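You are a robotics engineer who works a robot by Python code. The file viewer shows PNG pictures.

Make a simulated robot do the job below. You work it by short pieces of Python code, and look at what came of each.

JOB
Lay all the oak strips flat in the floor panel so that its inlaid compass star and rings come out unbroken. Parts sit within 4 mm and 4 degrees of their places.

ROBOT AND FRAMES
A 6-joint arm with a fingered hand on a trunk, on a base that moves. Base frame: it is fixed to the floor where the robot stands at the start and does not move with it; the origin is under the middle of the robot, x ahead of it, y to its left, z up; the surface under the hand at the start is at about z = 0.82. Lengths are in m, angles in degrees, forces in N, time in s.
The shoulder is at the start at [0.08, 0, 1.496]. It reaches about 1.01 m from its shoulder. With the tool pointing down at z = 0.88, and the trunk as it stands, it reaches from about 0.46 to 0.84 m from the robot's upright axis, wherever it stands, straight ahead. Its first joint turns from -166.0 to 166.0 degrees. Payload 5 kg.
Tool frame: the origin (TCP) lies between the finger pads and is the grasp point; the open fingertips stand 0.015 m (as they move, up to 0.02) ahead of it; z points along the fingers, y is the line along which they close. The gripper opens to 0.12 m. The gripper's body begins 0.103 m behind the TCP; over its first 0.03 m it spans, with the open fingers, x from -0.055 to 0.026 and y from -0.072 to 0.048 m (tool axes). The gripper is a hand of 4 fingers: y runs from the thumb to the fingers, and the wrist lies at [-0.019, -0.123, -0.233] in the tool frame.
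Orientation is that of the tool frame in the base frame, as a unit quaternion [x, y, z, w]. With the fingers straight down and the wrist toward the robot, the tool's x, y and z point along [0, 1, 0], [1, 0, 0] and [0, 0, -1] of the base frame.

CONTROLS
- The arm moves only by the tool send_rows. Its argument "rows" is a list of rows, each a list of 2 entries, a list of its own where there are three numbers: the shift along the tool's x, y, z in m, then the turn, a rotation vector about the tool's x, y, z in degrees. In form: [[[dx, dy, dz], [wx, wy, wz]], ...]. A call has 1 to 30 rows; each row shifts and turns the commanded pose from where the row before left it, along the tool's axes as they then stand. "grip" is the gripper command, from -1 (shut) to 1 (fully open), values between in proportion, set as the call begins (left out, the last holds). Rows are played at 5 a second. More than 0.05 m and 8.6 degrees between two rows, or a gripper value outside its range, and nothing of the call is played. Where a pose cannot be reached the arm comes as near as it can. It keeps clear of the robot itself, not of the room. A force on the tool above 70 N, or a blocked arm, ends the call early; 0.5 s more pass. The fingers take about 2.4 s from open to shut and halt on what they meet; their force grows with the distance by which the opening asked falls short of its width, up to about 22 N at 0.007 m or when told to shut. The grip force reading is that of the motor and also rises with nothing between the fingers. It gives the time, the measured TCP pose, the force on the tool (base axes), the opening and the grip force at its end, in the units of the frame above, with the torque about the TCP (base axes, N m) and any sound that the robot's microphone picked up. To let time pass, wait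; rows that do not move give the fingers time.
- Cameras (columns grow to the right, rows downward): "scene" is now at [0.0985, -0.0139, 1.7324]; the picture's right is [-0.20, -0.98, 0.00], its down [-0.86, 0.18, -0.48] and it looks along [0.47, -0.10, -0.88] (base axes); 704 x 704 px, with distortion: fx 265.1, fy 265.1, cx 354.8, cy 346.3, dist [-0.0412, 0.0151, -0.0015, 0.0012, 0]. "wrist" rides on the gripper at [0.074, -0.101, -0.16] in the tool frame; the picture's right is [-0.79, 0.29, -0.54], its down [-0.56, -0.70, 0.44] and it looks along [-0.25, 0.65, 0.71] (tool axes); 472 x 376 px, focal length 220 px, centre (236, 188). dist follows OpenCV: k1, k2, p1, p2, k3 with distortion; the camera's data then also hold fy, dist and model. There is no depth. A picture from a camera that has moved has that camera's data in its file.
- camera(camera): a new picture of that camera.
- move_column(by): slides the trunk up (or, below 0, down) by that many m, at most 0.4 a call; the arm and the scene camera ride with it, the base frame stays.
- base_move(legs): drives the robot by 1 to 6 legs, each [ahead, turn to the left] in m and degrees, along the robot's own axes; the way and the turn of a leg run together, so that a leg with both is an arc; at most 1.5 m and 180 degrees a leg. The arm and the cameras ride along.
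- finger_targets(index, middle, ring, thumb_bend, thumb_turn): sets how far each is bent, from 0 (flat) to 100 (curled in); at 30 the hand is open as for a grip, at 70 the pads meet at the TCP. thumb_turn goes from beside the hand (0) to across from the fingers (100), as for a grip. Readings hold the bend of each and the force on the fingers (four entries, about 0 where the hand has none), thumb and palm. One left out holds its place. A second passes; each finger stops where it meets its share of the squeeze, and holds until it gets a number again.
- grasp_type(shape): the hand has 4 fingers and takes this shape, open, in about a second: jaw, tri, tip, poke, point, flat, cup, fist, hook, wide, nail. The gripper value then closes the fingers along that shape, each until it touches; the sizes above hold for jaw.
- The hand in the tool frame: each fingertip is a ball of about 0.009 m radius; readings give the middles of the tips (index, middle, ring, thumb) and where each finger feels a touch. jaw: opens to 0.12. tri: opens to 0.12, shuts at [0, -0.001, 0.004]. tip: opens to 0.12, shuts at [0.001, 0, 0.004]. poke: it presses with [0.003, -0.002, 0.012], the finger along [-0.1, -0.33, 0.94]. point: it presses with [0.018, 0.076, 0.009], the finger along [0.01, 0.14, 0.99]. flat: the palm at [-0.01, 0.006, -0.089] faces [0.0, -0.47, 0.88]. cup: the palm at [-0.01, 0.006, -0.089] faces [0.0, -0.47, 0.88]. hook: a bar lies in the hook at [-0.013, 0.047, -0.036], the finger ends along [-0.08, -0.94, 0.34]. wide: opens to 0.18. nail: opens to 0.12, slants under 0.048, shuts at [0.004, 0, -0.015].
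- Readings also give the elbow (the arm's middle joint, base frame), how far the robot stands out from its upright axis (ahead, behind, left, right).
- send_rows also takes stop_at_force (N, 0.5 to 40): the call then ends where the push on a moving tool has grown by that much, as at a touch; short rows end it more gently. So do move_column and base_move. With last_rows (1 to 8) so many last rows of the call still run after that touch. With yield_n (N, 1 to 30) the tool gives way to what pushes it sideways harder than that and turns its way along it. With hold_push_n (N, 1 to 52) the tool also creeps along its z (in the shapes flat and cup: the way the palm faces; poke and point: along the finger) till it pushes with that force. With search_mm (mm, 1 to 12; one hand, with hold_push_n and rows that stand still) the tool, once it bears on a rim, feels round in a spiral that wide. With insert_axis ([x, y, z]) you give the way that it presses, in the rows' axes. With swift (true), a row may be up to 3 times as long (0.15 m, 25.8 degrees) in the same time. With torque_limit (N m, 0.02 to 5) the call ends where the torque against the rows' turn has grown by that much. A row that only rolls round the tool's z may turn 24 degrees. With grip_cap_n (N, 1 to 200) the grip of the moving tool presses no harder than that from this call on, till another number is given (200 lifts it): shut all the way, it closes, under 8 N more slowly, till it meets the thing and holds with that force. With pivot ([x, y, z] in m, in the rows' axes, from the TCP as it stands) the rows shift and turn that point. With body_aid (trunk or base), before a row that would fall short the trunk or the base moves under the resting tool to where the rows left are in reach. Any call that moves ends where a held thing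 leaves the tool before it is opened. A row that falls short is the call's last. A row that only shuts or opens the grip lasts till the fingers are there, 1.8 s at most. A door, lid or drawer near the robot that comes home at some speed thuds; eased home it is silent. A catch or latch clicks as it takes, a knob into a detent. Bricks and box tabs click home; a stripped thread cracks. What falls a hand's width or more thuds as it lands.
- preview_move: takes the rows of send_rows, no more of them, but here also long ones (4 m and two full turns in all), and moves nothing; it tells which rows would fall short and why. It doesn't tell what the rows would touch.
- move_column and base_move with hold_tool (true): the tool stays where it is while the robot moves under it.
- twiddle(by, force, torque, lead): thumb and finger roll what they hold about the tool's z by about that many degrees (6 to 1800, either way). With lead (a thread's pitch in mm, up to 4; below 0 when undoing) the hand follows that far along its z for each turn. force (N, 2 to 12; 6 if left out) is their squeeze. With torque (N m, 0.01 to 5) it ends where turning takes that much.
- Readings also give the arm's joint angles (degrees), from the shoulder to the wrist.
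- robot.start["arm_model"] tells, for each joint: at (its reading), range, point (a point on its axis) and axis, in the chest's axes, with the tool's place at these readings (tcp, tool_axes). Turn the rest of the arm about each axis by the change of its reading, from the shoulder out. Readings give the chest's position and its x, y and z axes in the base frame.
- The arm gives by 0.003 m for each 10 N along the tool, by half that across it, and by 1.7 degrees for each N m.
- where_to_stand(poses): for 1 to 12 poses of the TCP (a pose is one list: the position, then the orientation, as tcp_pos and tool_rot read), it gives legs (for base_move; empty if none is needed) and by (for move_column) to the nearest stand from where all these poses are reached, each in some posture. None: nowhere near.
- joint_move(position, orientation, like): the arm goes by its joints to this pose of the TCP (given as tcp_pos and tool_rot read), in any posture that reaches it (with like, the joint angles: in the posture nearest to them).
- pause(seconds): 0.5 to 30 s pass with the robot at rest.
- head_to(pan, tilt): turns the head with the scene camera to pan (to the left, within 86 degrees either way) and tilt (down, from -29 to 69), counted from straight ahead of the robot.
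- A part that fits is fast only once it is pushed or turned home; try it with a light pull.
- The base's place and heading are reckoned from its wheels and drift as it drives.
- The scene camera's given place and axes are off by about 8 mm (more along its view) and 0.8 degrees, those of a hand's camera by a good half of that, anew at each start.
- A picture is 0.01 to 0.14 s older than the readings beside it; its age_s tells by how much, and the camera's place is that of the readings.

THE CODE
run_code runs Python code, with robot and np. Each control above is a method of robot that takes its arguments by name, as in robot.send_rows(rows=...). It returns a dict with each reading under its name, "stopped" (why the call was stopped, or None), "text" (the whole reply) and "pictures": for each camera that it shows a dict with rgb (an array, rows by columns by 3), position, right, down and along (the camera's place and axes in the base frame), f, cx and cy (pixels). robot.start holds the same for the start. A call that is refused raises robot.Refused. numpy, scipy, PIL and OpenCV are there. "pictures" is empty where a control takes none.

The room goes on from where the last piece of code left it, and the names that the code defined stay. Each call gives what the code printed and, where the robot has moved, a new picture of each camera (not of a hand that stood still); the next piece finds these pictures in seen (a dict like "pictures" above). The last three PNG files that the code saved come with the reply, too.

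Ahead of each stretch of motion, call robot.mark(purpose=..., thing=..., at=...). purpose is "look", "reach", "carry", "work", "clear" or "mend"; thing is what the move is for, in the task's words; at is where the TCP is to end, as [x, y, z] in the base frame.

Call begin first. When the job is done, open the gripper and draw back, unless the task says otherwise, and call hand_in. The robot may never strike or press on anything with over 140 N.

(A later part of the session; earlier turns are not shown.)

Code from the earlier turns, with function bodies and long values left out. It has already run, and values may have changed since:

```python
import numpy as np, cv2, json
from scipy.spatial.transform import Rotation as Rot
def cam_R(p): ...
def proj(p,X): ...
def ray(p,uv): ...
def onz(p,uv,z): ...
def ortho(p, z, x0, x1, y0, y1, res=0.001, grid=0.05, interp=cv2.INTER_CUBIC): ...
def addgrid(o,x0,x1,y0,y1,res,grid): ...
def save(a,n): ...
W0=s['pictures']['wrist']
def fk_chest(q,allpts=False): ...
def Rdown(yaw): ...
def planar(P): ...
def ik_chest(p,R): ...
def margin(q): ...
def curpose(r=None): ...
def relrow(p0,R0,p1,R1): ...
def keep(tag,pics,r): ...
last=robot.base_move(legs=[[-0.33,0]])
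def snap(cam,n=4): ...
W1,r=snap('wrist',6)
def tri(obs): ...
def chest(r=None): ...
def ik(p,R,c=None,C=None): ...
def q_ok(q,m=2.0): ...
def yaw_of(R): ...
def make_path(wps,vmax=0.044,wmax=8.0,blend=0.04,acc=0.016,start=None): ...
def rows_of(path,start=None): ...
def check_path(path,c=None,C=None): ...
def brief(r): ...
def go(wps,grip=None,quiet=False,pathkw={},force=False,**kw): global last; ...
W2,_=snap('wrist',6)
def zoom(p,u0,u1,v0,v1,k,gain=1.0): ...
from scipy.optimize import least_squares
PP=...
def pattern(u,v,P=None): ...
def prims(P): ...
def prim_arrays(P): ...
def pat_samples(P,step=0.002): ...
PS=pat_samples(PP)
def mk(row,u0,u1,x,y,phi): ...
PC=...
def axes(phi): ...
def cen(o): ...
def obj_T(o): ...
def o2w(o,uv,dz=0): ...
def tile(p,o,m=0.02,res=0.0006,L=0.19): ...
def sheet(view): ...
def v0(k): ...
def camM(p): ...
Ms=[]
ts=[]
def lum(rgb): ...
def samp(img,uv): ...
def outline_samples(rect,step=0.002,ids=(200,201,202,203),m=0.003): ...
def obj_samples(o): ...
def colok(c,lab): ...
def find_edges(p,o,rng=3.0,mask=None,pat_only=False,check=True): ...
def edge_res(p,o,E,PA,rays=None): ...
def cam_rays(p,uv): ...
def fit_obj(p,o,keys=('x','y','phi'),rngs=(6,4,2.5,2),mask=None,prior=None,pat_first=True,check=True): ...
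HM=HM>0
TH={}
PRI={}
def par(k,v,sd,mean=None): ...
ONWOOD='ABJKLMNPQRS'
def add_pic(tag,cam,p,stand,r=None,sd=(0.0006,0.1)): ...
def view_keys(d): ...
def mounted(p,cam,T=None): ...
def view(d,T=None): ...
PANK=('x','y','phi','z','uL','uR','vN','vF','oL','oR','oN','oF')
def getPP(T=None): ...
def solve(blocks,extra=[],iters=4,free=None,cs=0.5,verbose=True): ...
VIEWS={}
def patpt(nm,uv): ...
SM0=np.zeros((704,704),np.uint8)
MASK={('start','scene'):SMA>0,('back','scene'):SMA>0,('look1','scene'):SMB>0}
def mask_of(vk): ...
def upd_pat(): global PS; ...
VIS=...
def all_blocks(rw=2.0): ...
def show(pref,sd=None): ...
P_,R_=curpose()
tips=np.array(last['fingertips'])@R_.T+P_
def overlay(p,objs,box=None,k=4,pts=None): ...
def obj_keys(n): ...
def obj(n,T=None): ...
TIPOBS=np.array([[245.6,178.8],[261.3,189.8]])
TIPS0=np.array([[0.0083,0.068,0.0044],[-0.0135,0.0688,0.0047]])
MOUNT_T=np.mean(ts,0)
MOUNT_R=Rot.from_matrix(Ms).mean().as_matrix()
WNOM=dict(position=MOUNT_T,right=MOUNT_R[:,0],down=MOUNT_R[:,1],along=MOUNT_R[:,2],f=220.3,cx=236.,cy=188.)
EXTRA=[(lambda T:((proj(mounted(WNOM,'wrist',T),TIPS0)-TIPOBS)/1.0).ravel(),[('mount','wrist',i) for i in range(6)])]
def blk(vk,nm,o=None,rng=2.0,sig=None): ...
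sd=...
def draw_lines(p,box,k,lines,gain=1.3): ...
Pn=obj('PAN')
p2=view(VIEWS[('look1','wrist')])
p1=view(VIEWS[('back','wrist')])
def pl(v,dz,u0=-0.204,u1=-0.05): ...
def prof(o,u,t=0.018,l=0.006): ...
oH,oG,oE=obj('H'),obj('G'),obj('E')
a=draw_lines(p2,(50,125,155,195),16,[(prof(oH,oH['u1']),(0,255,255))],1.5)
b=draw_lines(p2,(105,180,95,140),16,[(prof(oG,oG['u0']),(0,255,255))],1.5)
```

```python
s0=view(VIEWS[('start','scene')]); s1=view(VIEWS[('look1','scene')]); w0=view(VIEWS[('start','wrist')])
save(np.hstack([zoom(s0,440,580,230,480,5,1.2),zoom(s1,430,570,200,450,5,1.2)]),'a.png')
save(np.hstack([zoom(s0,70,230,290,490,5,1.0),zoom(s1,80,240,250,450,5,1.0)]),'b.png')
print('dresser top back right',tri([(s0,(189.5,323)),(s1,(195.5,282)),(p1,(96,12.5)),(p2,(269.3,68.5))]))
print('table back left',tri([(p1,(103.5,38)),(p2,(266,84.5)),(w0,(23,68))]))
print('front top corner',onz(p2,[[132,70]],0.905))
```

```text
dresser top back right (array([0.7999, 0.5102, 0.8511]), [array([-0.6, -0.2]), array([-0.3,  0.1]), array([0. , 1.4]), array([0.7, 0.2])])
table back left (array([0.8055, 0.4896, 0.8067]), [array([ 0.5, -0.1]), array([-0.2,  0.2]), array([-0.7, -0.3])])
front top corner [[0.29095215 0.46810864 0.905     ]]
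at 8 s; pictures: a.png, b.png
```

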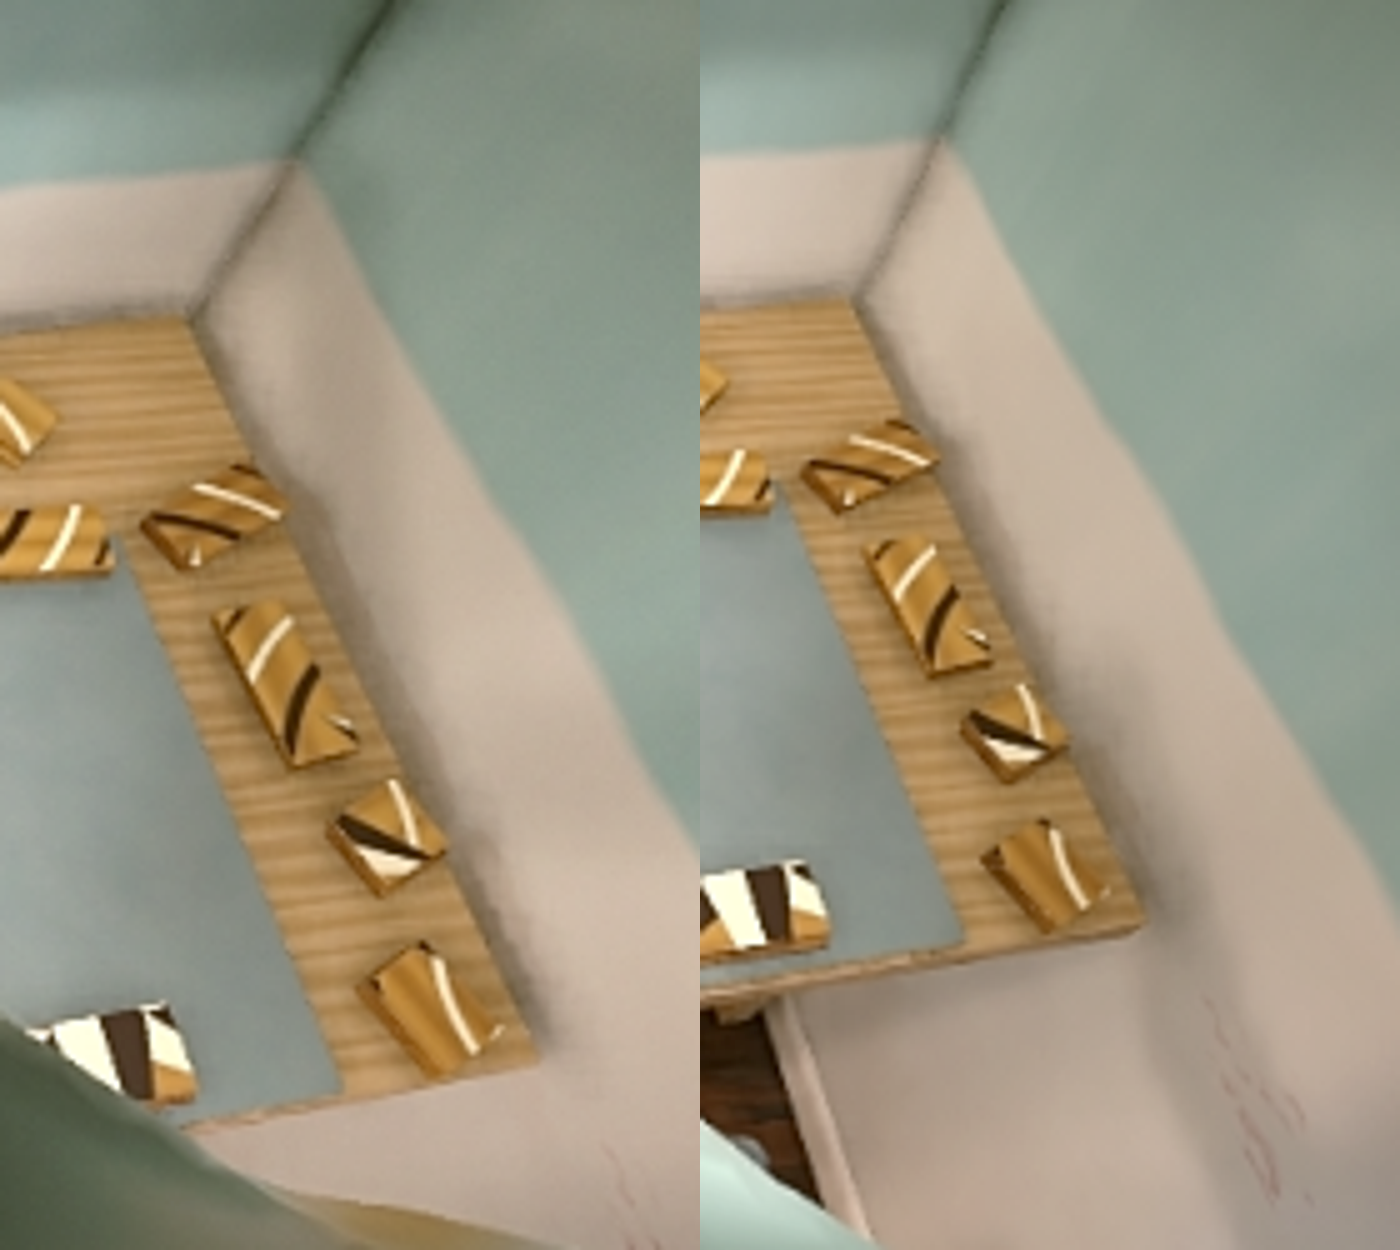

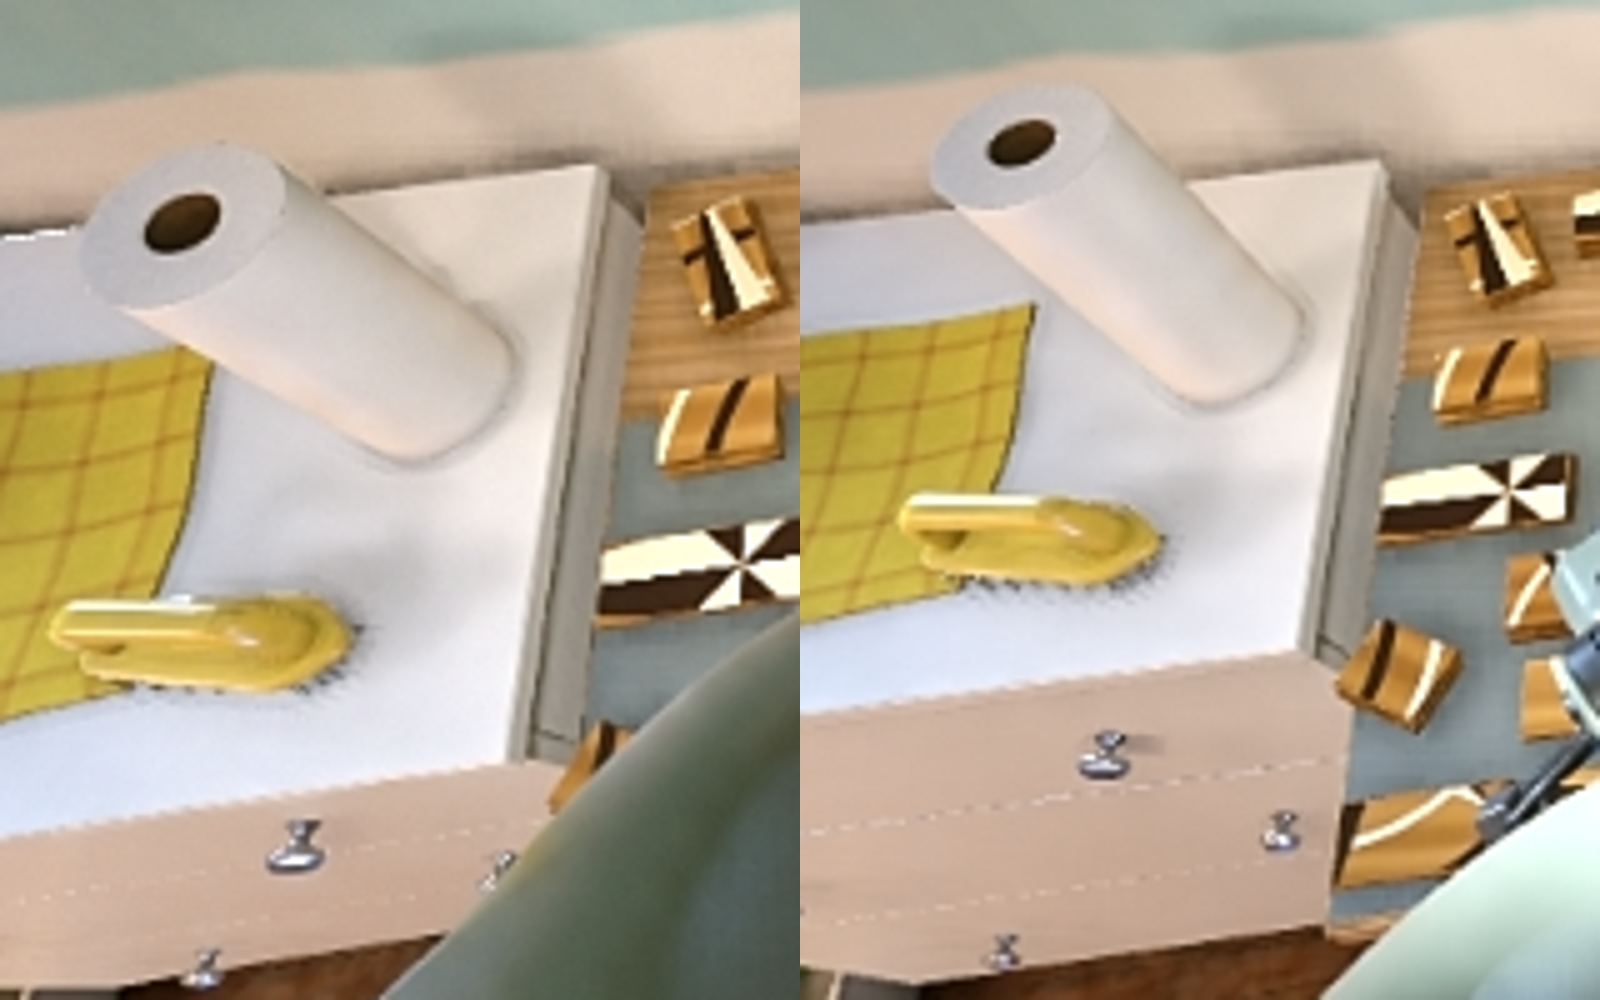

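```python
def z5(x,y,u0,v0,k=5): return (u0+(x+0.5)/k-0.5,v0+(y+0.5)/k-0.5)
print('room corner',tri([(s0,z5(298,157,440,230)),(s1,z5(945-700,140,430,200))]))
print('table BR',onz(s0,[z5(187,315,440,230)],0.8125),onz(s1,[z5(851-700,298,430,200)],0.8125))
print('table FR',onz(s0,[z5(540,1058,440,230)],0.8125),onz(s1,[z5(1144-700,915,430,200)],0.8125))
print('dresser FR',tri([(s0,z5(508,760,70,290)),(s1,z5(1298-800,650,80,250)),(p2,(132,70))]))
print('dresser BR',tri([(s0,z5(594,166,70,290)),(s1,z5(1380-800,161,80,250)),(p2,(269.3,68.5))]))
print('roll',tri([(s0,z5(183,223,70,290)),(s1,z5(1021-800,142,80,250))]))
print('brush',tri([(s0,z5(355,630,70,290)),(s1,z5(1165-800,543,80,250))]))
# the corner's vertical line and the skirting board
for p,u0,v0,pts in((s0,440,230,[(390,5),(298,157),(205,305)]),(s1,430,200,[(305,5),(245,140),(168,288)])):
    print([np.degrees(np.arctan2(*ray(p,[z5(x,y,u0,v0)])[0][[1,0]])).round(2) for x,y in pts],p['position'])
print('skirting',onz(s1,[z5(765-700,1010,430,200),z5(845-700,1240,430,200)],0.0))
```

```text
room corner (array([ 0.798 , -0.7736,  0.9598]), [array([-0.2,  0.1]), array([ 0.1, -0.1])])
table BR [[ 0.76249035 -0.72489225  0.8125    ]] [[ 0.7625152  -0.72354334  0.8125    ]]
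table FR [[ 0.1103407  -0.70200747  0.8125    ]] [[ 0.11338616 -0.70187693  0.8125    ]]
dresser FR (array([0.3386, 0.5239, 0.8495]), [array([-0.3,  0.3]), array([-0. , -0.2]), array([0.3, 0.6])])
dresser BR (array([0.8027, 0.5123, 0.8489]), [array([ 0.3, -0.2]), array([-0.6,  0.2]), array([0.2, 0.3])])
roll (array([0.6184, 0.6044, 1.0864]), [array([-0.2, -0. ]), array([0.2, 0.1])])
brush (array([0.4449, 0.6354, 0.8489]), [array([0.3, 0. ]), array([-0.3, -0. ])])
[np.float64(-47.17), np.float64(-47.35), np.float64(-47.42)] [ 0.10284102 -0.01953292  1.73453109]
[np.float64(-39.42), np.float64(-39.6), np.float64(-39.34)] [-0.11308796 -0.0195232   1.73449849]
skirting [[ 0.28531854 -0.72294542  0.        ]
 [-0.01611593 -0.72228838  0.        ]]
at 8 s; pictures: none, as the robot has not moved
```

```python
def body_spheres(p,R,q,c,C=np.eye(3),w=0.08):
    h=w/2; L=[]
    for x in(-0.04,0.008):
        L+=[([x,h+0.012,-0.005],0.012),([x,max(h,0.025)+0.018,-0.05],0.016),([x,0.035,-0.1],0.02)]
    L+=[([0,-h-0.012,-0.005],0.012),([0,-max(h,0.03)-0.02,-0.05],0.02),([-0.015,-0.05,-0.11],0.042),([-0.017,-0.085,-0.18],0.055),([-0.019,-0.123,-0.233],0.08),([0.074,-0.101,-0.165],0.035)]
    X=np.array([l[0] for l in L])@R.T+p; r=np.array([l[1] for l in L])
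    _,_,pts=fk_chest(q,True); pts=pts@C.T+c; sh,el,wr=pts[1],pts[2],pts[4]
    A=np.array([sh+(el-sh)*t for t in(0.5,0.75,1)]+[el+(wr-el)*t for t in(0.25,0.5,0.75)])
    return X,r,A,np.array([0.06,0.065,0.075,0.06,0.055,0.055])
def clearance(p,R,q,c,C=np.eye(3),w=0.08):
    X,r,A,ra=body_spheres(p,R,q,c,C,w); Y=np.vstack([X,A]); rr=np.r_[r,ra]
    d=[(Y[:,1]-(-0.748-0.03*(Y[:,0]-0.15))-rr).min(),((0.815+0.03*Y[:,1])-Y[:,0]-rr).min()]
    d.append((np.hypot(np.maximum(np.hypot(Y[:,0]-0.618,Y[:,1]-0.604)-0.058,0),np.maximum(Y[:,2]-1.09,0))-rr).min())
    d.append((np.linalg.norm(np.maximum(np.c_[0.335-Y[:,0],0.515-Y[:,1],Y[:,2]-0.85],0),axis=1)-rr).min())
    d.append((np.linalg.norm(np.maximum(np.c_[0.11-A[:,0],A[:,2]-0.86],0),axis=1)-ra).min())
    d.append((np.linalg.norm(np.maximum(np.c_[0.50-Y[:,0],1.38-Y[:,2]],0),axis=1)-rr).min())
    return min(d)
def wrap(a): return (a+180)%360-180
def centre(o): return o2w(o,cen(o))
def feas(P,yaw,bx,zc,w=0.08,dzs=(0,0.045),m=3,cl=0.004):
    c=np.array([bx,0,zc]); R=Rdown(yaw)
    for dz in dzs:
        p=P+[0,0,dz]; q=ik(p,R,c,None)
        if not q_ok(q,m) or q[3]<20 or clearance(p,R,q,c,w=w)<cl: return False
    return True
BX=np.array([-0.21,-0.15,-0.1,-0.05,0,0.05,0.1,0.15]); ZC=np.array([1.555,1.5,1.45,1.4,1.35,1.3,1.25])
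def fmap(P,yaw,w): return np.array([[feas(P,yaw,bx,zc,w) for bx in BX] for zc in ZC])
def fs(M): return ' '.join(''.join('#' if x else '.' for x in row) for row in M)
ORDER='QNHKGFECADBILRTMOJSP'
print('cols bx',BX,'groups zc',ZC)
Pn=obj('PAN')
for k in ORDER:
    o=obj(k); L=o['u1']-o['u0']; Pp=o2w(Pn,cen(o),0.012)
    print(k,'L=%.3f'%L,centre(o).round(3),'phi %.0f'%o['phi'])
    for g in(0,90,-90):
        w=(0.057 if g==0 else L)+0.016
        A=fmap(centre(o),o['phi']+g,w); Bm=fmap(Pp,Pn['phi']+g,w)
        if A.any(): print('   g%4d pick %s | place %s'%(g,fs(A),fs(Bm)))
```

```text
cols bx [-0.21 -0.15 -0.1  -0.05  0.    0.05  0.1   0.15] groups zc [1.555 1.5   1.45  1.4   1.35  1.3   1.25 ]
Q L=0.131 [ 0.402 -0.641  0.831] phi -87
   g   0 pick ......## ....#### ...##### ..###### .####### .####### #####... | place ........ ........ ........ ........ #....... ........ ........
   g  90 pick ........ ........ ........ .......# .....### ....#### ...##### | place ##...... ##...... ##...... ........ ........ ........ ........
   g -90 pick ........ ........ ........ ........ .......# ......#. ........ | place ........ ........ ........ ........ ........ ........ ........
N L=0.072 [ 0.68  -0.516  0.831] phi 126
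   g -90 pick ........ ........ ........ ........ ........ .......# .......# | place ##...... ........ ........ ........ ........ ........ ........
H L=0.108 [0.191 0.432 0.842] phi -2
   g   0 pick ######## ######## ######.. ####.... ###..... #....... ........ | place ........ ........ ........ ........ #....... ........ ........
   g  90 pick ######## ######## ######## ######## ######## ##...... #....... | place #....... ........ ........ ........ ........ ........ ........
K L=0.090 [ 0.577 -0.042  0.839] phi 200
   g  90 pick ..###### .####### .####### ######## #####... ###..... ##...... | place ........ ........ ........ ........ ........ ........ ........
   g -90 pick .....##. ....#... ...#.... ........ ........ ........ ........ | place ##...... ##...... ##...... ##...... ........ ........ ........
G L=0.067 [0.315 0.457 0.842] phi 147
   g   0 pick ...##### ..###### .####### .####### ##...... #....... ........ | place #....... #....... #....... #....... ##...... #....... ........
F L=0.117 [0.273 0.307 0.842] phi -2
   g   0 pick ######## ######## #######. ######.. ####.... ##...... ........ | place #....... #....... #....... #....... #....... #....... ........
   g  90 pick #####... #####... #####... #####... #####... ##...... ........ | place ####.... ####.... ........ ........ ........ ........ ........
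E L=0.134 [0.359 0.313 0.842] phi 178
   g   0 pick ...#...# ........ ........ ........ ........ ........ ........ | place #....... #....... #....... #....... ##...... #....... ........
   g  90 pick ..#..... .#...... #....... ........ ........ ........ ........ | place ##...... ........ ........ ........ ........ ........ ........
   g -90 pick #######. #######. #######. #######. #######. #....... ........ | place ###..... ###..... ........ ........ ........ ........ ........
C L=0.082 [0.563 0.405 0.842] phi 181
   g -90 pick .....### ....#### ...##### ..###### ..###### .#####.. .###.... | place ###..... ###..... ###..... ###..... ........ ........ ........
A L=0.104 [0.706 0.414 0.83 ] phi -71
   g  90 pick ......## .....### ....#### ...##### ...##### ...##### ..####.. | place ####.... ####.... #####... #....... ........ ........ ........
D L=0.141 [0.449 0.409 0.842] phi -2
   g   0 pick .####### ######## ######## ######## ######## ###..... #....... | place ##...... ##...... ##...... ##...... ##...... ##...... ........
B L=0.059 [0.726 0.316 0.831] phi 181
I L=0.096 [0.186 0.299 0.842] phi -2
   g   0 pick ######## ######.. #####... ####.... ###..... #....... ........ | place ###..... ###..... ###..... ###..... ####.... ###..... ........
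   g  90 pick ###..... ###..... ###..... ###..... ####.... ###..... ........ | place ##...... #....... ........ ........ ........ ........ ........
L L=0.087 [ 0.599 -0.168  0.837] phi 225
   g   0 pick .....### ....#... ........ ........ ........ ........ ........ | place ###..... ###..... ###..... ####.... ####.... ##...... ........
   g  90 pick ..###### .####### ######## ######## ######## ###..... #....... | place ######.. ######.. ######.. ##...... ........ ........ ........
R L=0.069 [ 0.276 -0.665  0.831] phi 199
   g   0 pick ........ ........ ......## .....### ....#### ...##### ...##### | place ###..... ###..... ###..... ###..... ####.... ###..... ........
T L=0.140 [ 0.167 -0.379  0.842] phi 178
   g   0 pick ##.##### ......## ........ ........ ........ ........ ........ | place ###..... ###..... ###..... ###..... ####.... ###..... ........
   g  90 pick ###..... ###..... ###..... ###..... ###..... ###..... ........ | place #####... ##...... #....... ........ ........ ........ ........
   g -90 pick .#...... ........ ........ ........ ........ ........ ........ | place #####... #####... #....... ........ ........ ........ ........
M L=0.113 [ 0.706 -0.303  0.831] phi 31
   g   0 pick .......# ......## .....### ....#### ....#### ...##### ...###.. | place ####.... ####.... ####.... #####... #####... ##...... ........
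   g -90 pick .....### ....#### ...##### ...##### ..###### ..####.. ..###... | place #####... #####... #####... #####... ........ ........ ........
O L=0.118 [ 0.549 -0.487  0.843] phi 173
   g  90 pick .....### ....#### ...##### ..###### ..###### .######. .####... | place .######. #######. #######. ###..... #....... ........ ........
J L=0.098 [0.644 0.137 0.831] phi 176
   g  90 pick ......## .....##. ....#... ...#.... ........ ..#..... ........ | place .######. #####... ###..... #....... ........ ........ ........
   g -90 pick .....### ....#### ...##### ...##### ..#####. ..###... .###.... | place #######. ####.... #....... ........ ........ ........ ........
S L=0.070 [ 0.155 -0.635  0.831] phi 111
   g  90 pick ........ ....#### ..###### .####### .####### ######## #....#.. | place .####... ###..... ##...... #....... ........ ........ ........
P L=0.116 [ 0.553 -0.653  0.832] phi 20
at 8 s; pictures: none, as the robot has not moved
```

```python
for k in 'HQ':
    Pp=o2w(Pn,cen(obj(k)),0.012); print(k,Pp.round(3))
    for zc in(1.40,1.38,1.36,1.34,1.32,1.30):
        print(zc,[ik(Pp+[0,0,dz],Rdown(-1.7),np.array([-0.211,0,zc]),None)[[0,1,3,5]].round(0).tolist() for dz in(0,0.02,0.04)])
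```

```text
H [ 0.212 -0.088  0.863]
1.4 [[25.0, -17.0, 130.0, -79.0], [25.0, -16.0, 133.0, -82.0], [25.0, -15.0, 136.0, -86.0]]
1.38 [[25.0, -16.0, 133.0, -82.0], [25.0, -15.0, 136.0, -86.0], [25.0, -14.0, 138.0, -90.0]]
1.36 [[25.0, -15.0, 136.0, -86.0], [25.0, -14.0, 138.0, -90.0], [25.0, -12.0, 141.0, -94.0]]
1.34 [[25.0, -14.0, 138.0, -90.0], [25.0, -12.0, 141.0, -94.0], [25.0, -10.0, 143.0, -98.0]]
1.32 [[25.0, -12.0, 141.0, -94.0], [25.0, -10.0, 143.0, -98.0], [25.0, -8.0, 145.0, -103.0]]
1.3 [[25.0, -10.0, 143.0, -98.0], [25.0, -8.0, 145.0, -103.0], [25.0, -5.0, 147.0, -107.0]]
Q [0.217 0.107 0.863]
1.4 [[-22.0, -18.0, 130.0, -79.0], [-22.0, -17.0, 133.0, -82.0], [-22.0, -15.0, 136.0, -86.0]]
1.38 [[-22.0, -17.0, 133.0, -82.0], [-22.0, -15.0, 136.0, -86.0], [-22.0, -14.0, 138.0, -90.0]]
1.36 [[-22.0, -15.0, 136.0, -86.0], [-22.0, -14.0, 138.0, -90.0], [-22.0, -12.0, 141.0, -94.0]]
1.34 [[-22.0, -14.0, 138.0, -90.0], [-22.0, -12.0, 141.0, -94.0], [-22.0, -10.0, 143.0, -98.0]]
1.32 [[-22.0, -12.0, 141.0, -94.0], [-22.0, -10.0, 143.0, -98.0], [-22.0, -8.0, 145.0, -103.0]]
1.3 [[-22.0, -10.0, 143.0, -98.0], [-22.0, -8.0, 145.0, -103.0], [-22.0, -5.0, 147.0, -107.0]]
at 8 s; pictures: none, as the robot has not moved
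```

```python
def gv(w): return float(np.clip(w/0.06-1,-1,1))
oH=obj('H'); cH=centre(oH)
robot.mark(purpose='reach',thing='oak strip for the near row',at=[float(x) for x in cH])
last=robot.grasp_type(shape='tri')
go([([cH[0],cH[1],1.045],oH['phi'])],grip=gv(0.082))
last=robot.move_column(by=-0.156); brief(last); print(last['fingertips'],last['bend'])
def look(tag,cams=('wrist','scene'),stand=None,n=4):
    out=[]
    for c in cams:
        p,_=snap(c,n if c=='wrist' else 2); out.append(add_pic(tag,c,p,stand or STAND,{a:b for a,b in last.items() if a not in('pictures','text')},(0.0006,0.1) if c=='wrist' else (0.0005,0.08)))
    return out
STAND='back'
dw,ds=look('preH')
save(overlay(view(dw),[obj(k) for k in list(PC)+['PAN']],k=3),'a.png')
save(overlay(view(ds),[obj(k) for k in list(PC)+['PAN']],box=(130,570,200,450),k=4),'b.png')
```

```text
{'t': 11.2, 'stopped': None, 'tcp_pos': [0.1886, 0.4332, 1.0463], 'wrist_force': [-0.5, -0.2, 0.0], 'gripper_width': 0.0819, 'grasp_force': 0.1, 'joint angles': [-64.7, 17.5, 0.0, 106.9, -34.8, -104.7, 51.3], 'robot x, y, heading': [-0.2094, -0.0005, -0.1], 'chest position': [-0.2108, -0.0001, 1.4963]} yaw -1.46
    ["joints allow a turn about the tool's z of: [20.0, -140.0]"]
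{'t': 13.6, 'stopped': None, 'tcp_pos': [0.1883, 0.4325, 0.8917], 'wrist_force': [0.6, -0.9, 0.3], 'gripper_width': 0.0819, 'grasp_force': 0.1, 'joint angles': [-64.6, 17.5, 0.0, 107.2, -34.7, -104.8, 51.1], 'robot x, y, heading': [-0.2094, -0.0005, -0.1], 'chest position': [-0.211, -0.001, 1.3399]} yaw -1.30
[[0.0109, 0.0497, 0.0051], [-0.0114, 0.0498, 0.0054], [-0.0333, -0.0084, -0.0646], [-0.0003, -0.0509, 0.0047]] [43.0, 43.0, 95.0, 43.0, 99.0]
at 14 s; pictures: scene, wrist, a.png, b.png
```

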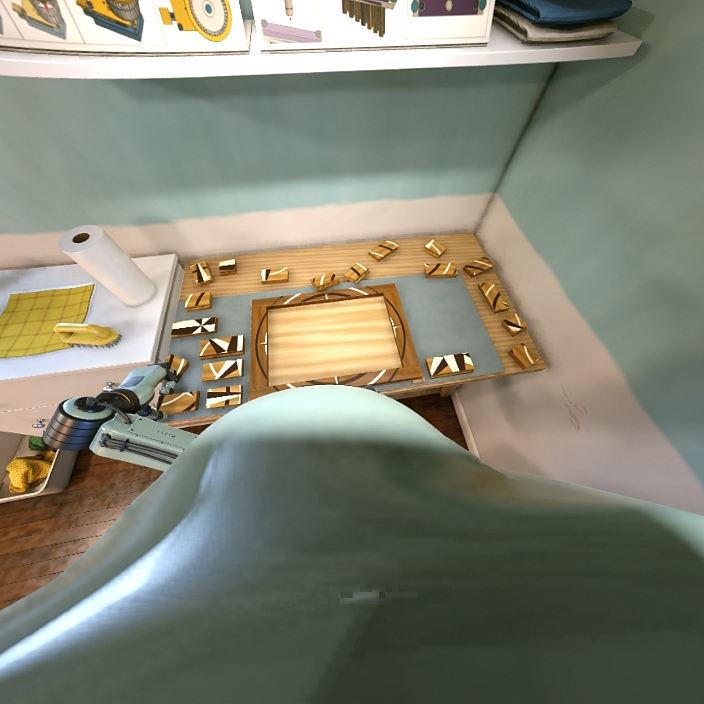

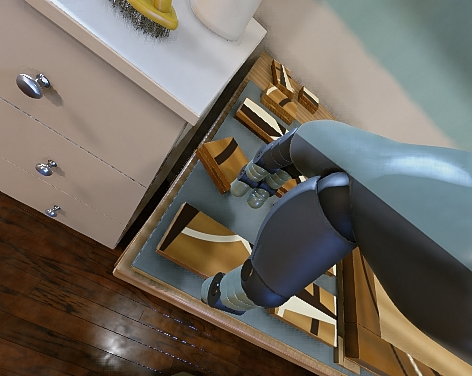

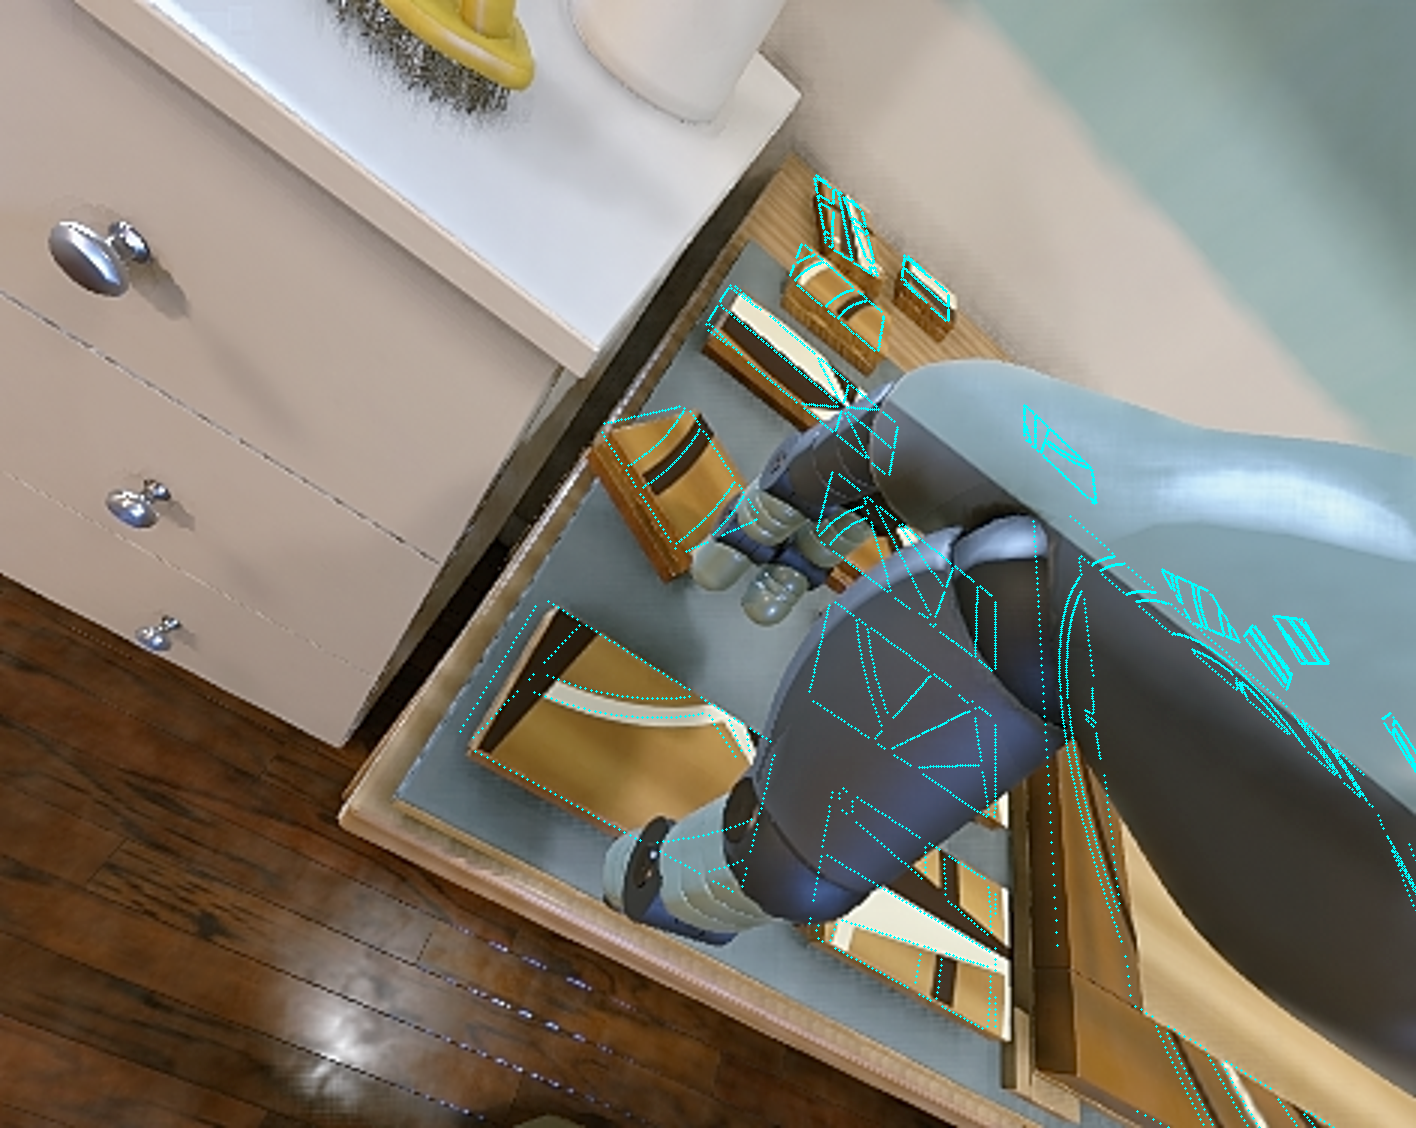

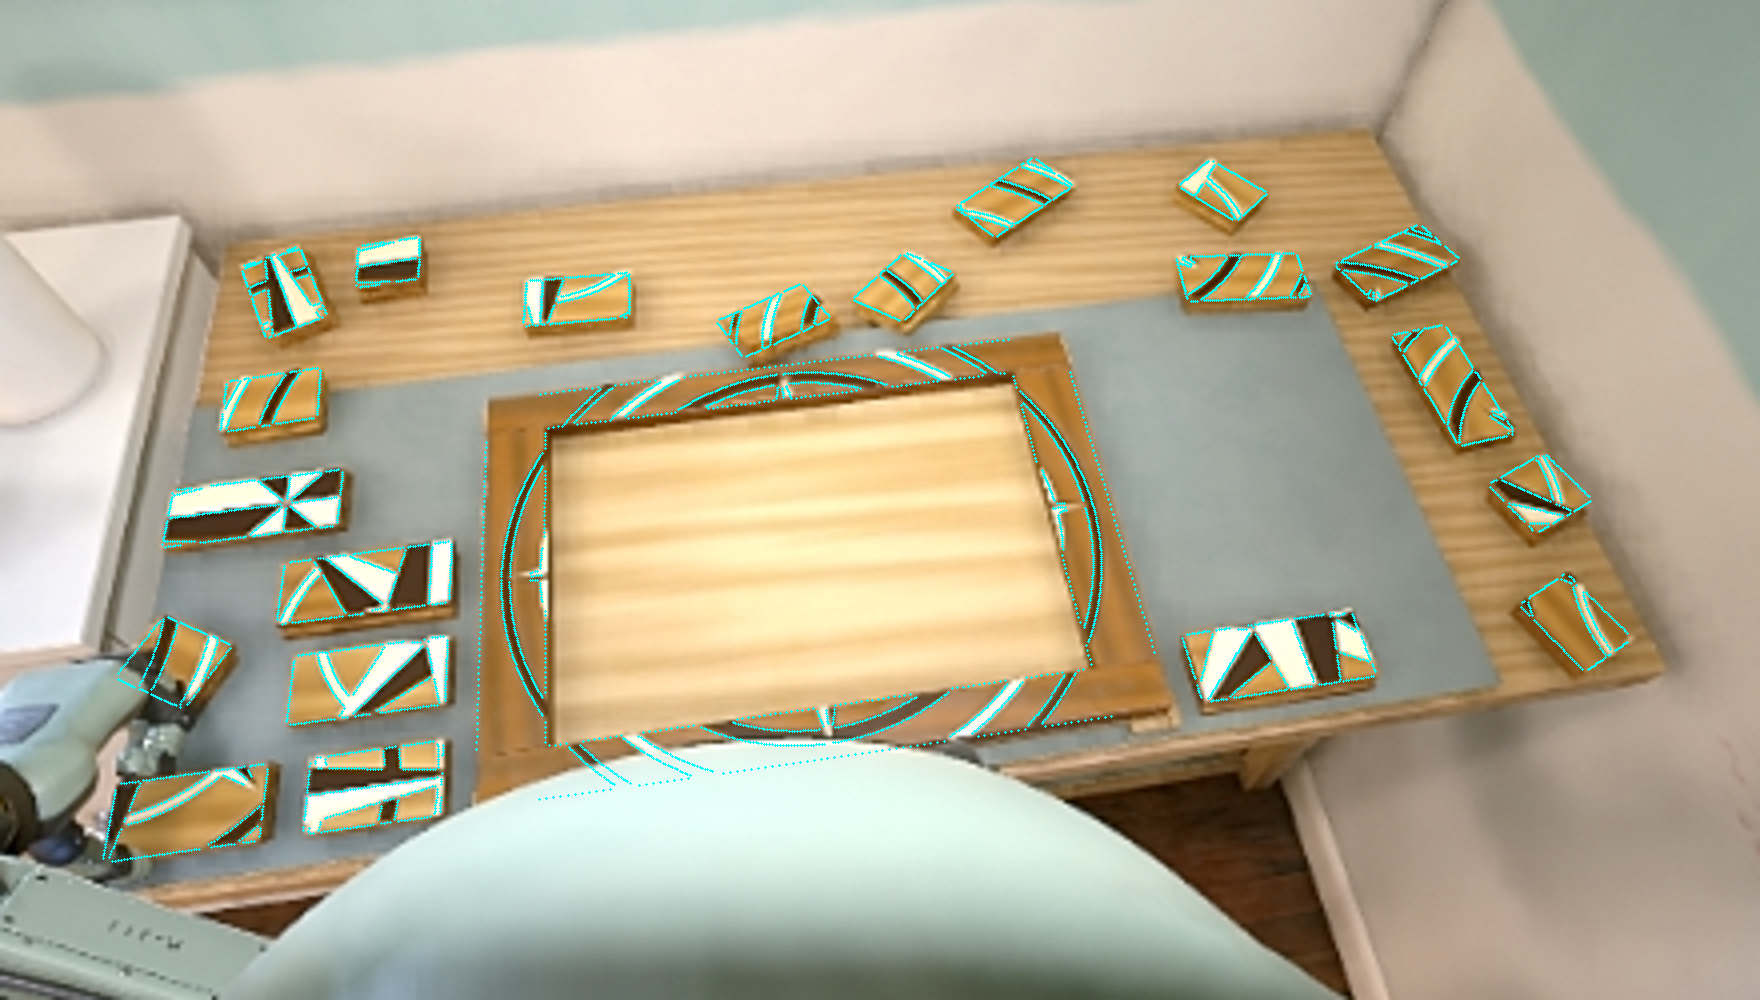

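```python
def hand_mask(r):
    m=np.zeros((376,472),np.uint8); wn=mounted(WNOM,'wrist'); tips=np.array(r['fingertips'],float); uv=proj(wn,tips)
    rad=220*0.0105/np.linalg.norm(tips-wn['position'],axis=1)+2
    def hull(cs):
        pts=np.vstack([np.c_[c[0]+c[2]*np.cos(np.linspace(0,6.28,24)),c[1]+c[2]*np.sin(np.linspace(0,6.28,24))] for c in cs])
        cv2.fillPoly(m,[cv2.convexHull(pts.round().astype(np.int32))],1)
    cv2.fillPoly(m,[np.array([(288,135),(298,122),(312,117),(472,146),(472,374),(400,324),(370,285),(354,250),(300,190)],np.int32)],1)
    for i in range(2): hull([(uv[i,0],uv[i,1],rad[i]),(285+14*i,152+12*i,17)]); 
    hull([(uv[0,0],uv[0,1],rad[0]),(268,162,14)])
    if tips[2,2]>-0.03: hull([(uv[2,0],uv[2,1],rad[2]),(310,175,17)])
    mid=np.array([268,275])+0.25*(uv[3]-np.array([222,293]))
    hull([(318,212,44),(285,245,36),(mid[0],mid[1],33)]); hull([(mid[0],mid[1]+5,28),(uv[3,0],uv[3,1],rad[3]+4),(uv[3,0]+10,uv[3,1]+4,rad[3]+3)])
    return m>0
def mask_of(vk):
    if vk in MASK: return MASK[vk]
    if vk[1]=='wrist':
        if VIEWS[vk]['r']['shape']=='jaw': return HM
        MASK[vk]=hand_mask(VIEWS[vk]['r']); return MASK[vk]
    return SM0>0
def shift_cam(p,e,c):
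    q=dict(p); R=Rot.from_rotvec(np.radians(e[3:])).as_matrix(); q['position']=R@(p['position']-c)+c+e[:3]; q['right'],q['down'],q['along']=(R@camM(p)).T; return q
def localize(p,objs,mask,rngs=(10,6,4,2.5,2),sd=(0.004,0.004,0.004,0.5,0.5,0.5),c=None,check=True,e0=None,sig=1.0):
    """rigid correction of the camera pose (about c) so that objs fit"""
    c=p['position'] if c is None else np.array(c); PA=prim_arrays(PP); sd=np.array(sd); e=np.zeros(6) if e0 is None else np.array(e0); info=None
    for it,rg in enumerate(rngs):
        q=shift_cam(p,e,c); D=[]
        for o in objs:
            E=find_edges(q,o,rg,mask,check=check)
            if len(E)>=6: D.append((o,E,cam_rays(p,E[:,:2])))
        if not D: return q,e,dict(n=0)
        def f(x):
            qq=shift_cam(p,x*sd,c); return np.r_[np.concatenate([edge_res(qq,o,E,PA,ry)*E[:,3] for o,E,ry in D]),x*0.5*sig]
        r=least_squares(f,e/sd,loss='cauchy' if it else 'soft_l1',f_scale=max(0.4,rg/6)); e=r.x*sd
        res=r.fun[:-6]/np.concatenate([E[:,3] for _,E,_ in D]); info=dict(n=len(res),inl=int((np.abs(res)<0.8).sum()),rms=round(float(np.median(np.abs(res))*1.48),2))
    return shift_cam(p,e,c),e,info
vk=('preH','wrist'); q,e,info=localize(view(dw),[obj(k) for k in ['H','G','I','D','C','PAN']],mask_of(vk),rngs=(12,8,5,3,2)); print(e.round(4),info)
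a=overlay(q,[obj(k) for k in ['H','G','I','D','C','PAN']],k=3); a[np.kron(mask_of(vk),np.ones((3,3)))>0,0]//=2; save(a,'a.png')
```

```text
[ 0.0009  0.007  -0.0011  0.0063  0.1521 -0.0281] {'n': 1026, 'inl': 966, 'rms': 0.21}
at 14 s; pictures: a.png
```

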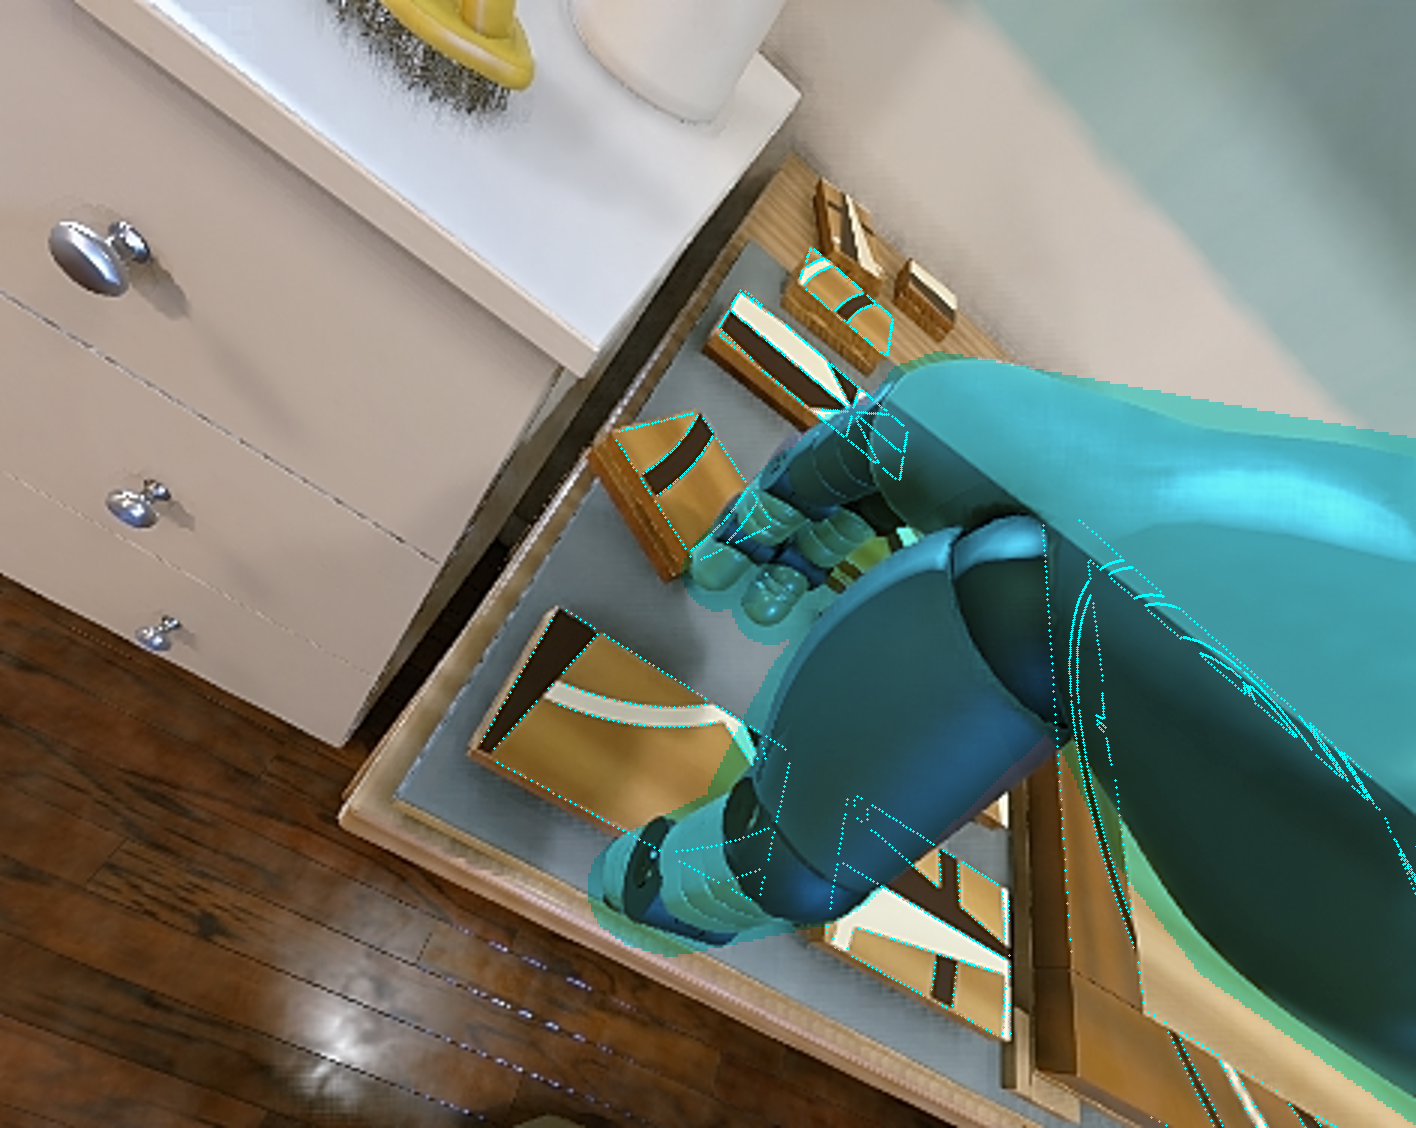

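```python
def set_pic(d,q):
    """store corrected pose q as picture correction"""
    for i in range(6): TH[('pic',d['tag'],d['cam'],i)]=0
    st=np.array([TH[('stand',d['stand'],i)] for i in range(3)]); Rz=Rot.from_rotvec([0,0,np.radians(st[2])]).as_matrix()
    b=view(d); e=np.r_[Rz.T@(q['position']-b['position']),Rz.T@np.degrees(Rot.from_matrix(camM(q)@camM(b).T).as_rotvec())]
    for i in range(6): TH[('pic',d['tag'],d['cam'],i)]=e[i]
set_pic(dw,q)
VIS[('preH','wrist')]='HGIDC'; VIS[('preH','scene')]='QNCADBLRTMOJSPKEFI'
# priors must not pin the scale
for k in TH:
    if k[0]=='pat': PRI[k]=(TH[k],0.01)
    elif k[0] in PC and k[1] in('u0','u1','v0','v1'): PRI[k]=(TH[k],0.01)
    elif k[0] in PC and k[1] in('x','y'): PRI[k]=(TH[k],0.1)
    elif k[0]=='PAN' and k[1]!='phi': PRI[k]=(TH[k],0.03)
PRI[('zmat',)]=(0.842,0.03)
WID=[(lambda T,n=n:((T[(n,'v1')]-T[(n,'v0')])-T[('W',)])/0.0002,[(n,'v0'),(n,'v1'),('W',)]) for n in PC]
WID+=[(lambda T,n=n:((T[(n,'v1')]+T[(n,'v0')])/2-(3-PC[n]['row'])*T[('pitch',)])/0.0003,[(n,'v0'),(n,'v1'),('pitch',)]) for n in PC]
par(('W',),0.057,0.01); par(('pitch',),0.058,0.01)
for rw in(3,2,2): sd=solve(all_blocks(rw),EXTRA+WID,iters=3); upd_pat()
def report():
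    for pf in(('mount','wrist'),('mount','scene'),('stand','start'),('zmat',),('dzwood',),('PAN',),('pat',),('W',),('pitch',)): show(pf,sd)
    for k in TH:
        if k[0]=='pic' and k[-1]==0 and k[2]=='wrist': show(k[:3])
report()
for k in ORDER: show((k,))
```

```text
mad 0.228 28456
mad 0.213 28229
mad 0.208 28183
('mount', 'wrist') 0=-0.0007(0.0008) 1=-0.0008(0.0009) 2=0.0003(0.0022) 3=-0.1821(0.1122) 4=0.0266(0.0905) 5=0.1677(0.1053)
('mount', 'scene') 0=0.0031(0.0022) 1=-0.0002(0.0021) 2=0.0009(0.0023) 3=0.1863(0.1102) 4=0.3256(0.1245) 5=-1.2299(0.1249)
('stand', 'start') 0=0.0021(0.0008) 1=0.0003(0.0010) 2=-0.0328(0.0739)
('zmat',) zmat=0.8505(0.0017)
('dzwood',) dzwood=-0.0114(0.0007)
('PAN',) x=0.3243(0.0015) y=-0.0313(0.0009) phi=-1.2853(0.1497) z=0.8598(0.0017) uL=-0.2014(0.0004) uR=0.1991(0.0010) vN=-0.1427(0.0007) vF=0.1423(0.0004) oL=-0.2503(0.0004) oR=0.2487(0.0011) oN=-0.1810(0.0005) oF=0.1795(0.0004)
('pat',) Ru=0.2321(0.0011) Rv=0.1717(0.0015) a=0.0325(0.0002) d=0.1059(0.0009) b=0.0462(0.0005) r1=0.1148(0.0002) w1=0.0070(0.0001) r2=0.1645(0.0002) w2=0.0113(0.0002) r3=0.2012(0.0003) w3=0.0075(0.0002) r4=0.2316(0.0003) w4=0.0064(0.0001)
('W',) W=0.0562(0.0002)
('pitch',) pitch=0.0572(0.0002)
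('pic', 'start', 'wrist') 0=0.0000 1=0.0002 2=-0.0003 3=0.0292 4=0.0039 5=-0.0365
('pic', 'back', 'wrist') 0=0.0002 1=-0.0005 2=0.0003 3=-0.0469 4=-0.0502 5=-0.0098
('pic', 'look1', 'wrist') 0=-0.0000 1=0.0000 2=-0.0001 3=0.0156 4=0.0308 5=0.0378
('pic', 'preH', 'wrist') 0=-0.0002 1=0.0004 2=0.0001 3=-0.0063 4=0.0289 5=0.0001
('Q',) x=0.4024 y=-0.6287 phi=-86.3310 u0=-0.2028 u1=-0.0731 v0=-0.1424 v1=-0.0862 dz=-0.0000 tu=-0.0001 tv=0.0001
('N',) x=0.6744 y=-0.5073 phi=126.6231 u0=-0.0697 u1=0.0006 v0=-0.1424 v1=-0.0862 dz=0.0000 tu=-0.0003 tv=0.0002
('H',) x=0.1821 y=0.4241 phi=-1.0716 u0=0.0030 u1=0.1097 v0=-0.1424 v1=-0.0862 dz=0.0000 tu=-0.0012 tv=-0.0026
('K',) x=0.5704 y=-0.0362 phi=200.8429 u0=0.1109 u1=0.2102 v0=-0.1424 v1=-0.0862 dz=0.0104 tu=9.0606 tv=-5.5927
('G',) x=0.3055 y=0.4496 phi=147.7880 u0=-0.1999 u1=-0.1326 v0=-0.0853 v1=-0.0290 dz=0.0001 tu=0.0012 tv=-0.0009
('F',) x=0.2656 y=0.3083 phi=-1.3395 u0=-0.1315 u1=-0.0164 v0=-0.0853 v1=-0.0291 dz=-0.0001 tu=0.0009 tv=-0.0010
('E',) x=0.3528 y=0.3132 phi=178.8039 u0=-0.0156 u1=0.1160 v0=-0.0850 v1=-0.0289 dz=-0.0001 tu=0.0017 tv=0.0031
('C',) x=0.5523 y=0.4075 phi=181.4002 u0=0.1183 u1=0.1992 v0=-0.0853 v1=-0.0291 dz=0.0003 tu=-0.1636 tv=-0.2555
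('A',) x=0.6978 y=0.4152 phi=-70.7015 u0=-0.1997 u1=-0.0967 v0=-0.0281 v1=0.0281 dz=-0.0001 tu=-0.0007 tv=-0.0015
('D',) x=0.4390 y=0.4094 phi=-1.2936 u0=-0.0948 u1=0.0431 v0=-0.0281 v1=0.0280 dz=0.0002 tu=-0.0047 tv=0.0020
('B',) x=0.7133 y=0.3184 phi=181.6754 u0=0.0454 u1=0.1035 v0=-0.0281 v1=0.0281 dz=0.0001 tu=0.0001 tv=-0.0001
('I',) x=0.1811 y=0.2942 phi=-1.2216 u0=0.1049 u1=0.1998 v0=-0.0282 v1=0.0280 dz=-0.0001 tu=-0.0005 tv=0.0024
('L',) x=0.5951 y=-0.1658 phi=224.9455 u0=-0.1995 u1=-0.1134 v0=0.0291 v1=0.0853 dz=0.0062 tu=5.7218 tv=-6.2361
('R',) x=0.2764 y=-0.6565 phi=199.3126 u0=-0.1156 u1=-0.0511 v0=0.0291 v1=0.0853 dz=0.0000 tu=0.0001 tv=-0.0000
('T',) x=0.1661 y=-0.3729 phi=178.6000 u0=-0.0496 u1=0.0879 v0=0.0291 v1=0.0853 dz=0.0000 tu=0.0000 tv=0.0003
('M',) x=0.7014 y=-0.2972 phi=31.4910 u0=0.0877 u1=0.1973 v0=0.0291 v1=0.0853 dz=-0.0000 tu=-0.0004 tv=0.0019
('O',) x=0.5433 y=-0.4798 phi=173.4110 u0=-0.1995 u1=-0.0827 v0=0.0862 v1=0.1424 dz=0.0008 tu=0.3411 tv=0.0761
('J',) x=0.6325 y=0.1396 phi=176.3853 u0=-0.0817 u1=0.0151 v0=0.0864 v1=0.1426 dz=-0.0001 tu=-0.0012 tv=0.0003
('S',) x=0.1566 y=-0.6243 phi=111.0536 u0=0.0184 u1=0.0885 v0=0.0862 v1=0.1424 dz=-0.0000 tu=-0.0000 tv=0.0000
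('P',) x=0.5531 y=-0.6433 phi=19.9272 u0=0.0878 u1=0.2018 v0=0.0862 v1=0.1424 dz=-0.0000 tu=-0.4649 tv=0.1853
at 14 s; pictures: none, as the robot has not moved
```

```python
def upd_mount():
    global MOUNT_T,MOUNT_R
    A=[];T_=[]
    for d in VIEWS.values():
        if d['cam']=='wrist':
            P_,R_=curpose(d['r']); A.append(R_.T@camM(d['p'])); T_.append(R_.T@(d['p']['position']-P_))
    MOUNT_T=np.mean(T_,0); MOUNT_R=Rot.from_matrix(A).mean().as_matrix()
    WNOM.update(position=MOUNT_T,right=MOUNT_R[:,0],down=MOUNT_R[:,1],along=MOUNT_R[:,2]); return np.std(T_,0)
print(upd_mount(),MOUNT_T)
def tool_of(q):
    wn=mounted(WNOM,'wrist'); R=camM(q)@camM(wn).T; return q['position']-R@wn['position'],R
def wp(p,R,near=None):
    y=yaw_of(R)
    if near is not None: y=near+wrap(y-near)
    return (np.array(p),y,np.degrees(Rot.from_matrix(R@Rdown(y).T).as_rotvec()))
def to_rep(tool_model,p,R):
    """pose given in the model world -> waypoint in the frame of the readings"""
    pm,Rm=tool_model; p0,R0=curpose(); D=R0@Rm.T
    return wp(p0+D@(np.array(p)-pm),D@R,yaw_of(R0))
def grasp_pose(o,g,delta=0,du=0,dv=0,depth=0.0015,tipz=0.0052,lean=(0,0)):
    M,t=obj_T(o); c=o2w(o,cen(o)+[du,dv]); R=M@Rot.from_rotvec([0,0,np.radians(90)]).as_matrix()@Rdown(g+delta)
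    R=R@Rot.from_rotvec(np.radians([lean[0],lean[1],0])).as_matrix()
    return c-M[:,2]*depth-R@np.array([0,0,tipz]),R
o=obj('H'); P,R=grasp_pose(o,0); print(P,yaw_of(R),R.round(3))
tm=tool_of(view(dw)); print(tm[0],curpose()[0])
w=to_rep(tm,P,R); print(w)
```

```text
[0.00026033 0.00042719 0.0009829 ] [ 0.07228453 -0.10103315 -0.15944291]
[0.18389245 0.4277315  0.85419425] -1.0716118093204618 [[ 0.019  1.    -0.   ]
 [ 1.    -0.019 -0.   ]
 [-0.    -0.    -1.   ]]
[0.18798195 0.43286317 0.89059684] [0.1883 0.4325 0.8917]
(array([0.18418695, 0.42738436, 0.8552978 ]), np.float64(-0.9251523085948476), array([ 3.90497785e-02,  5.90121292e-02, -1.98235057e-05]))
at 14 s; pictures: none, as the robot has not moved
```

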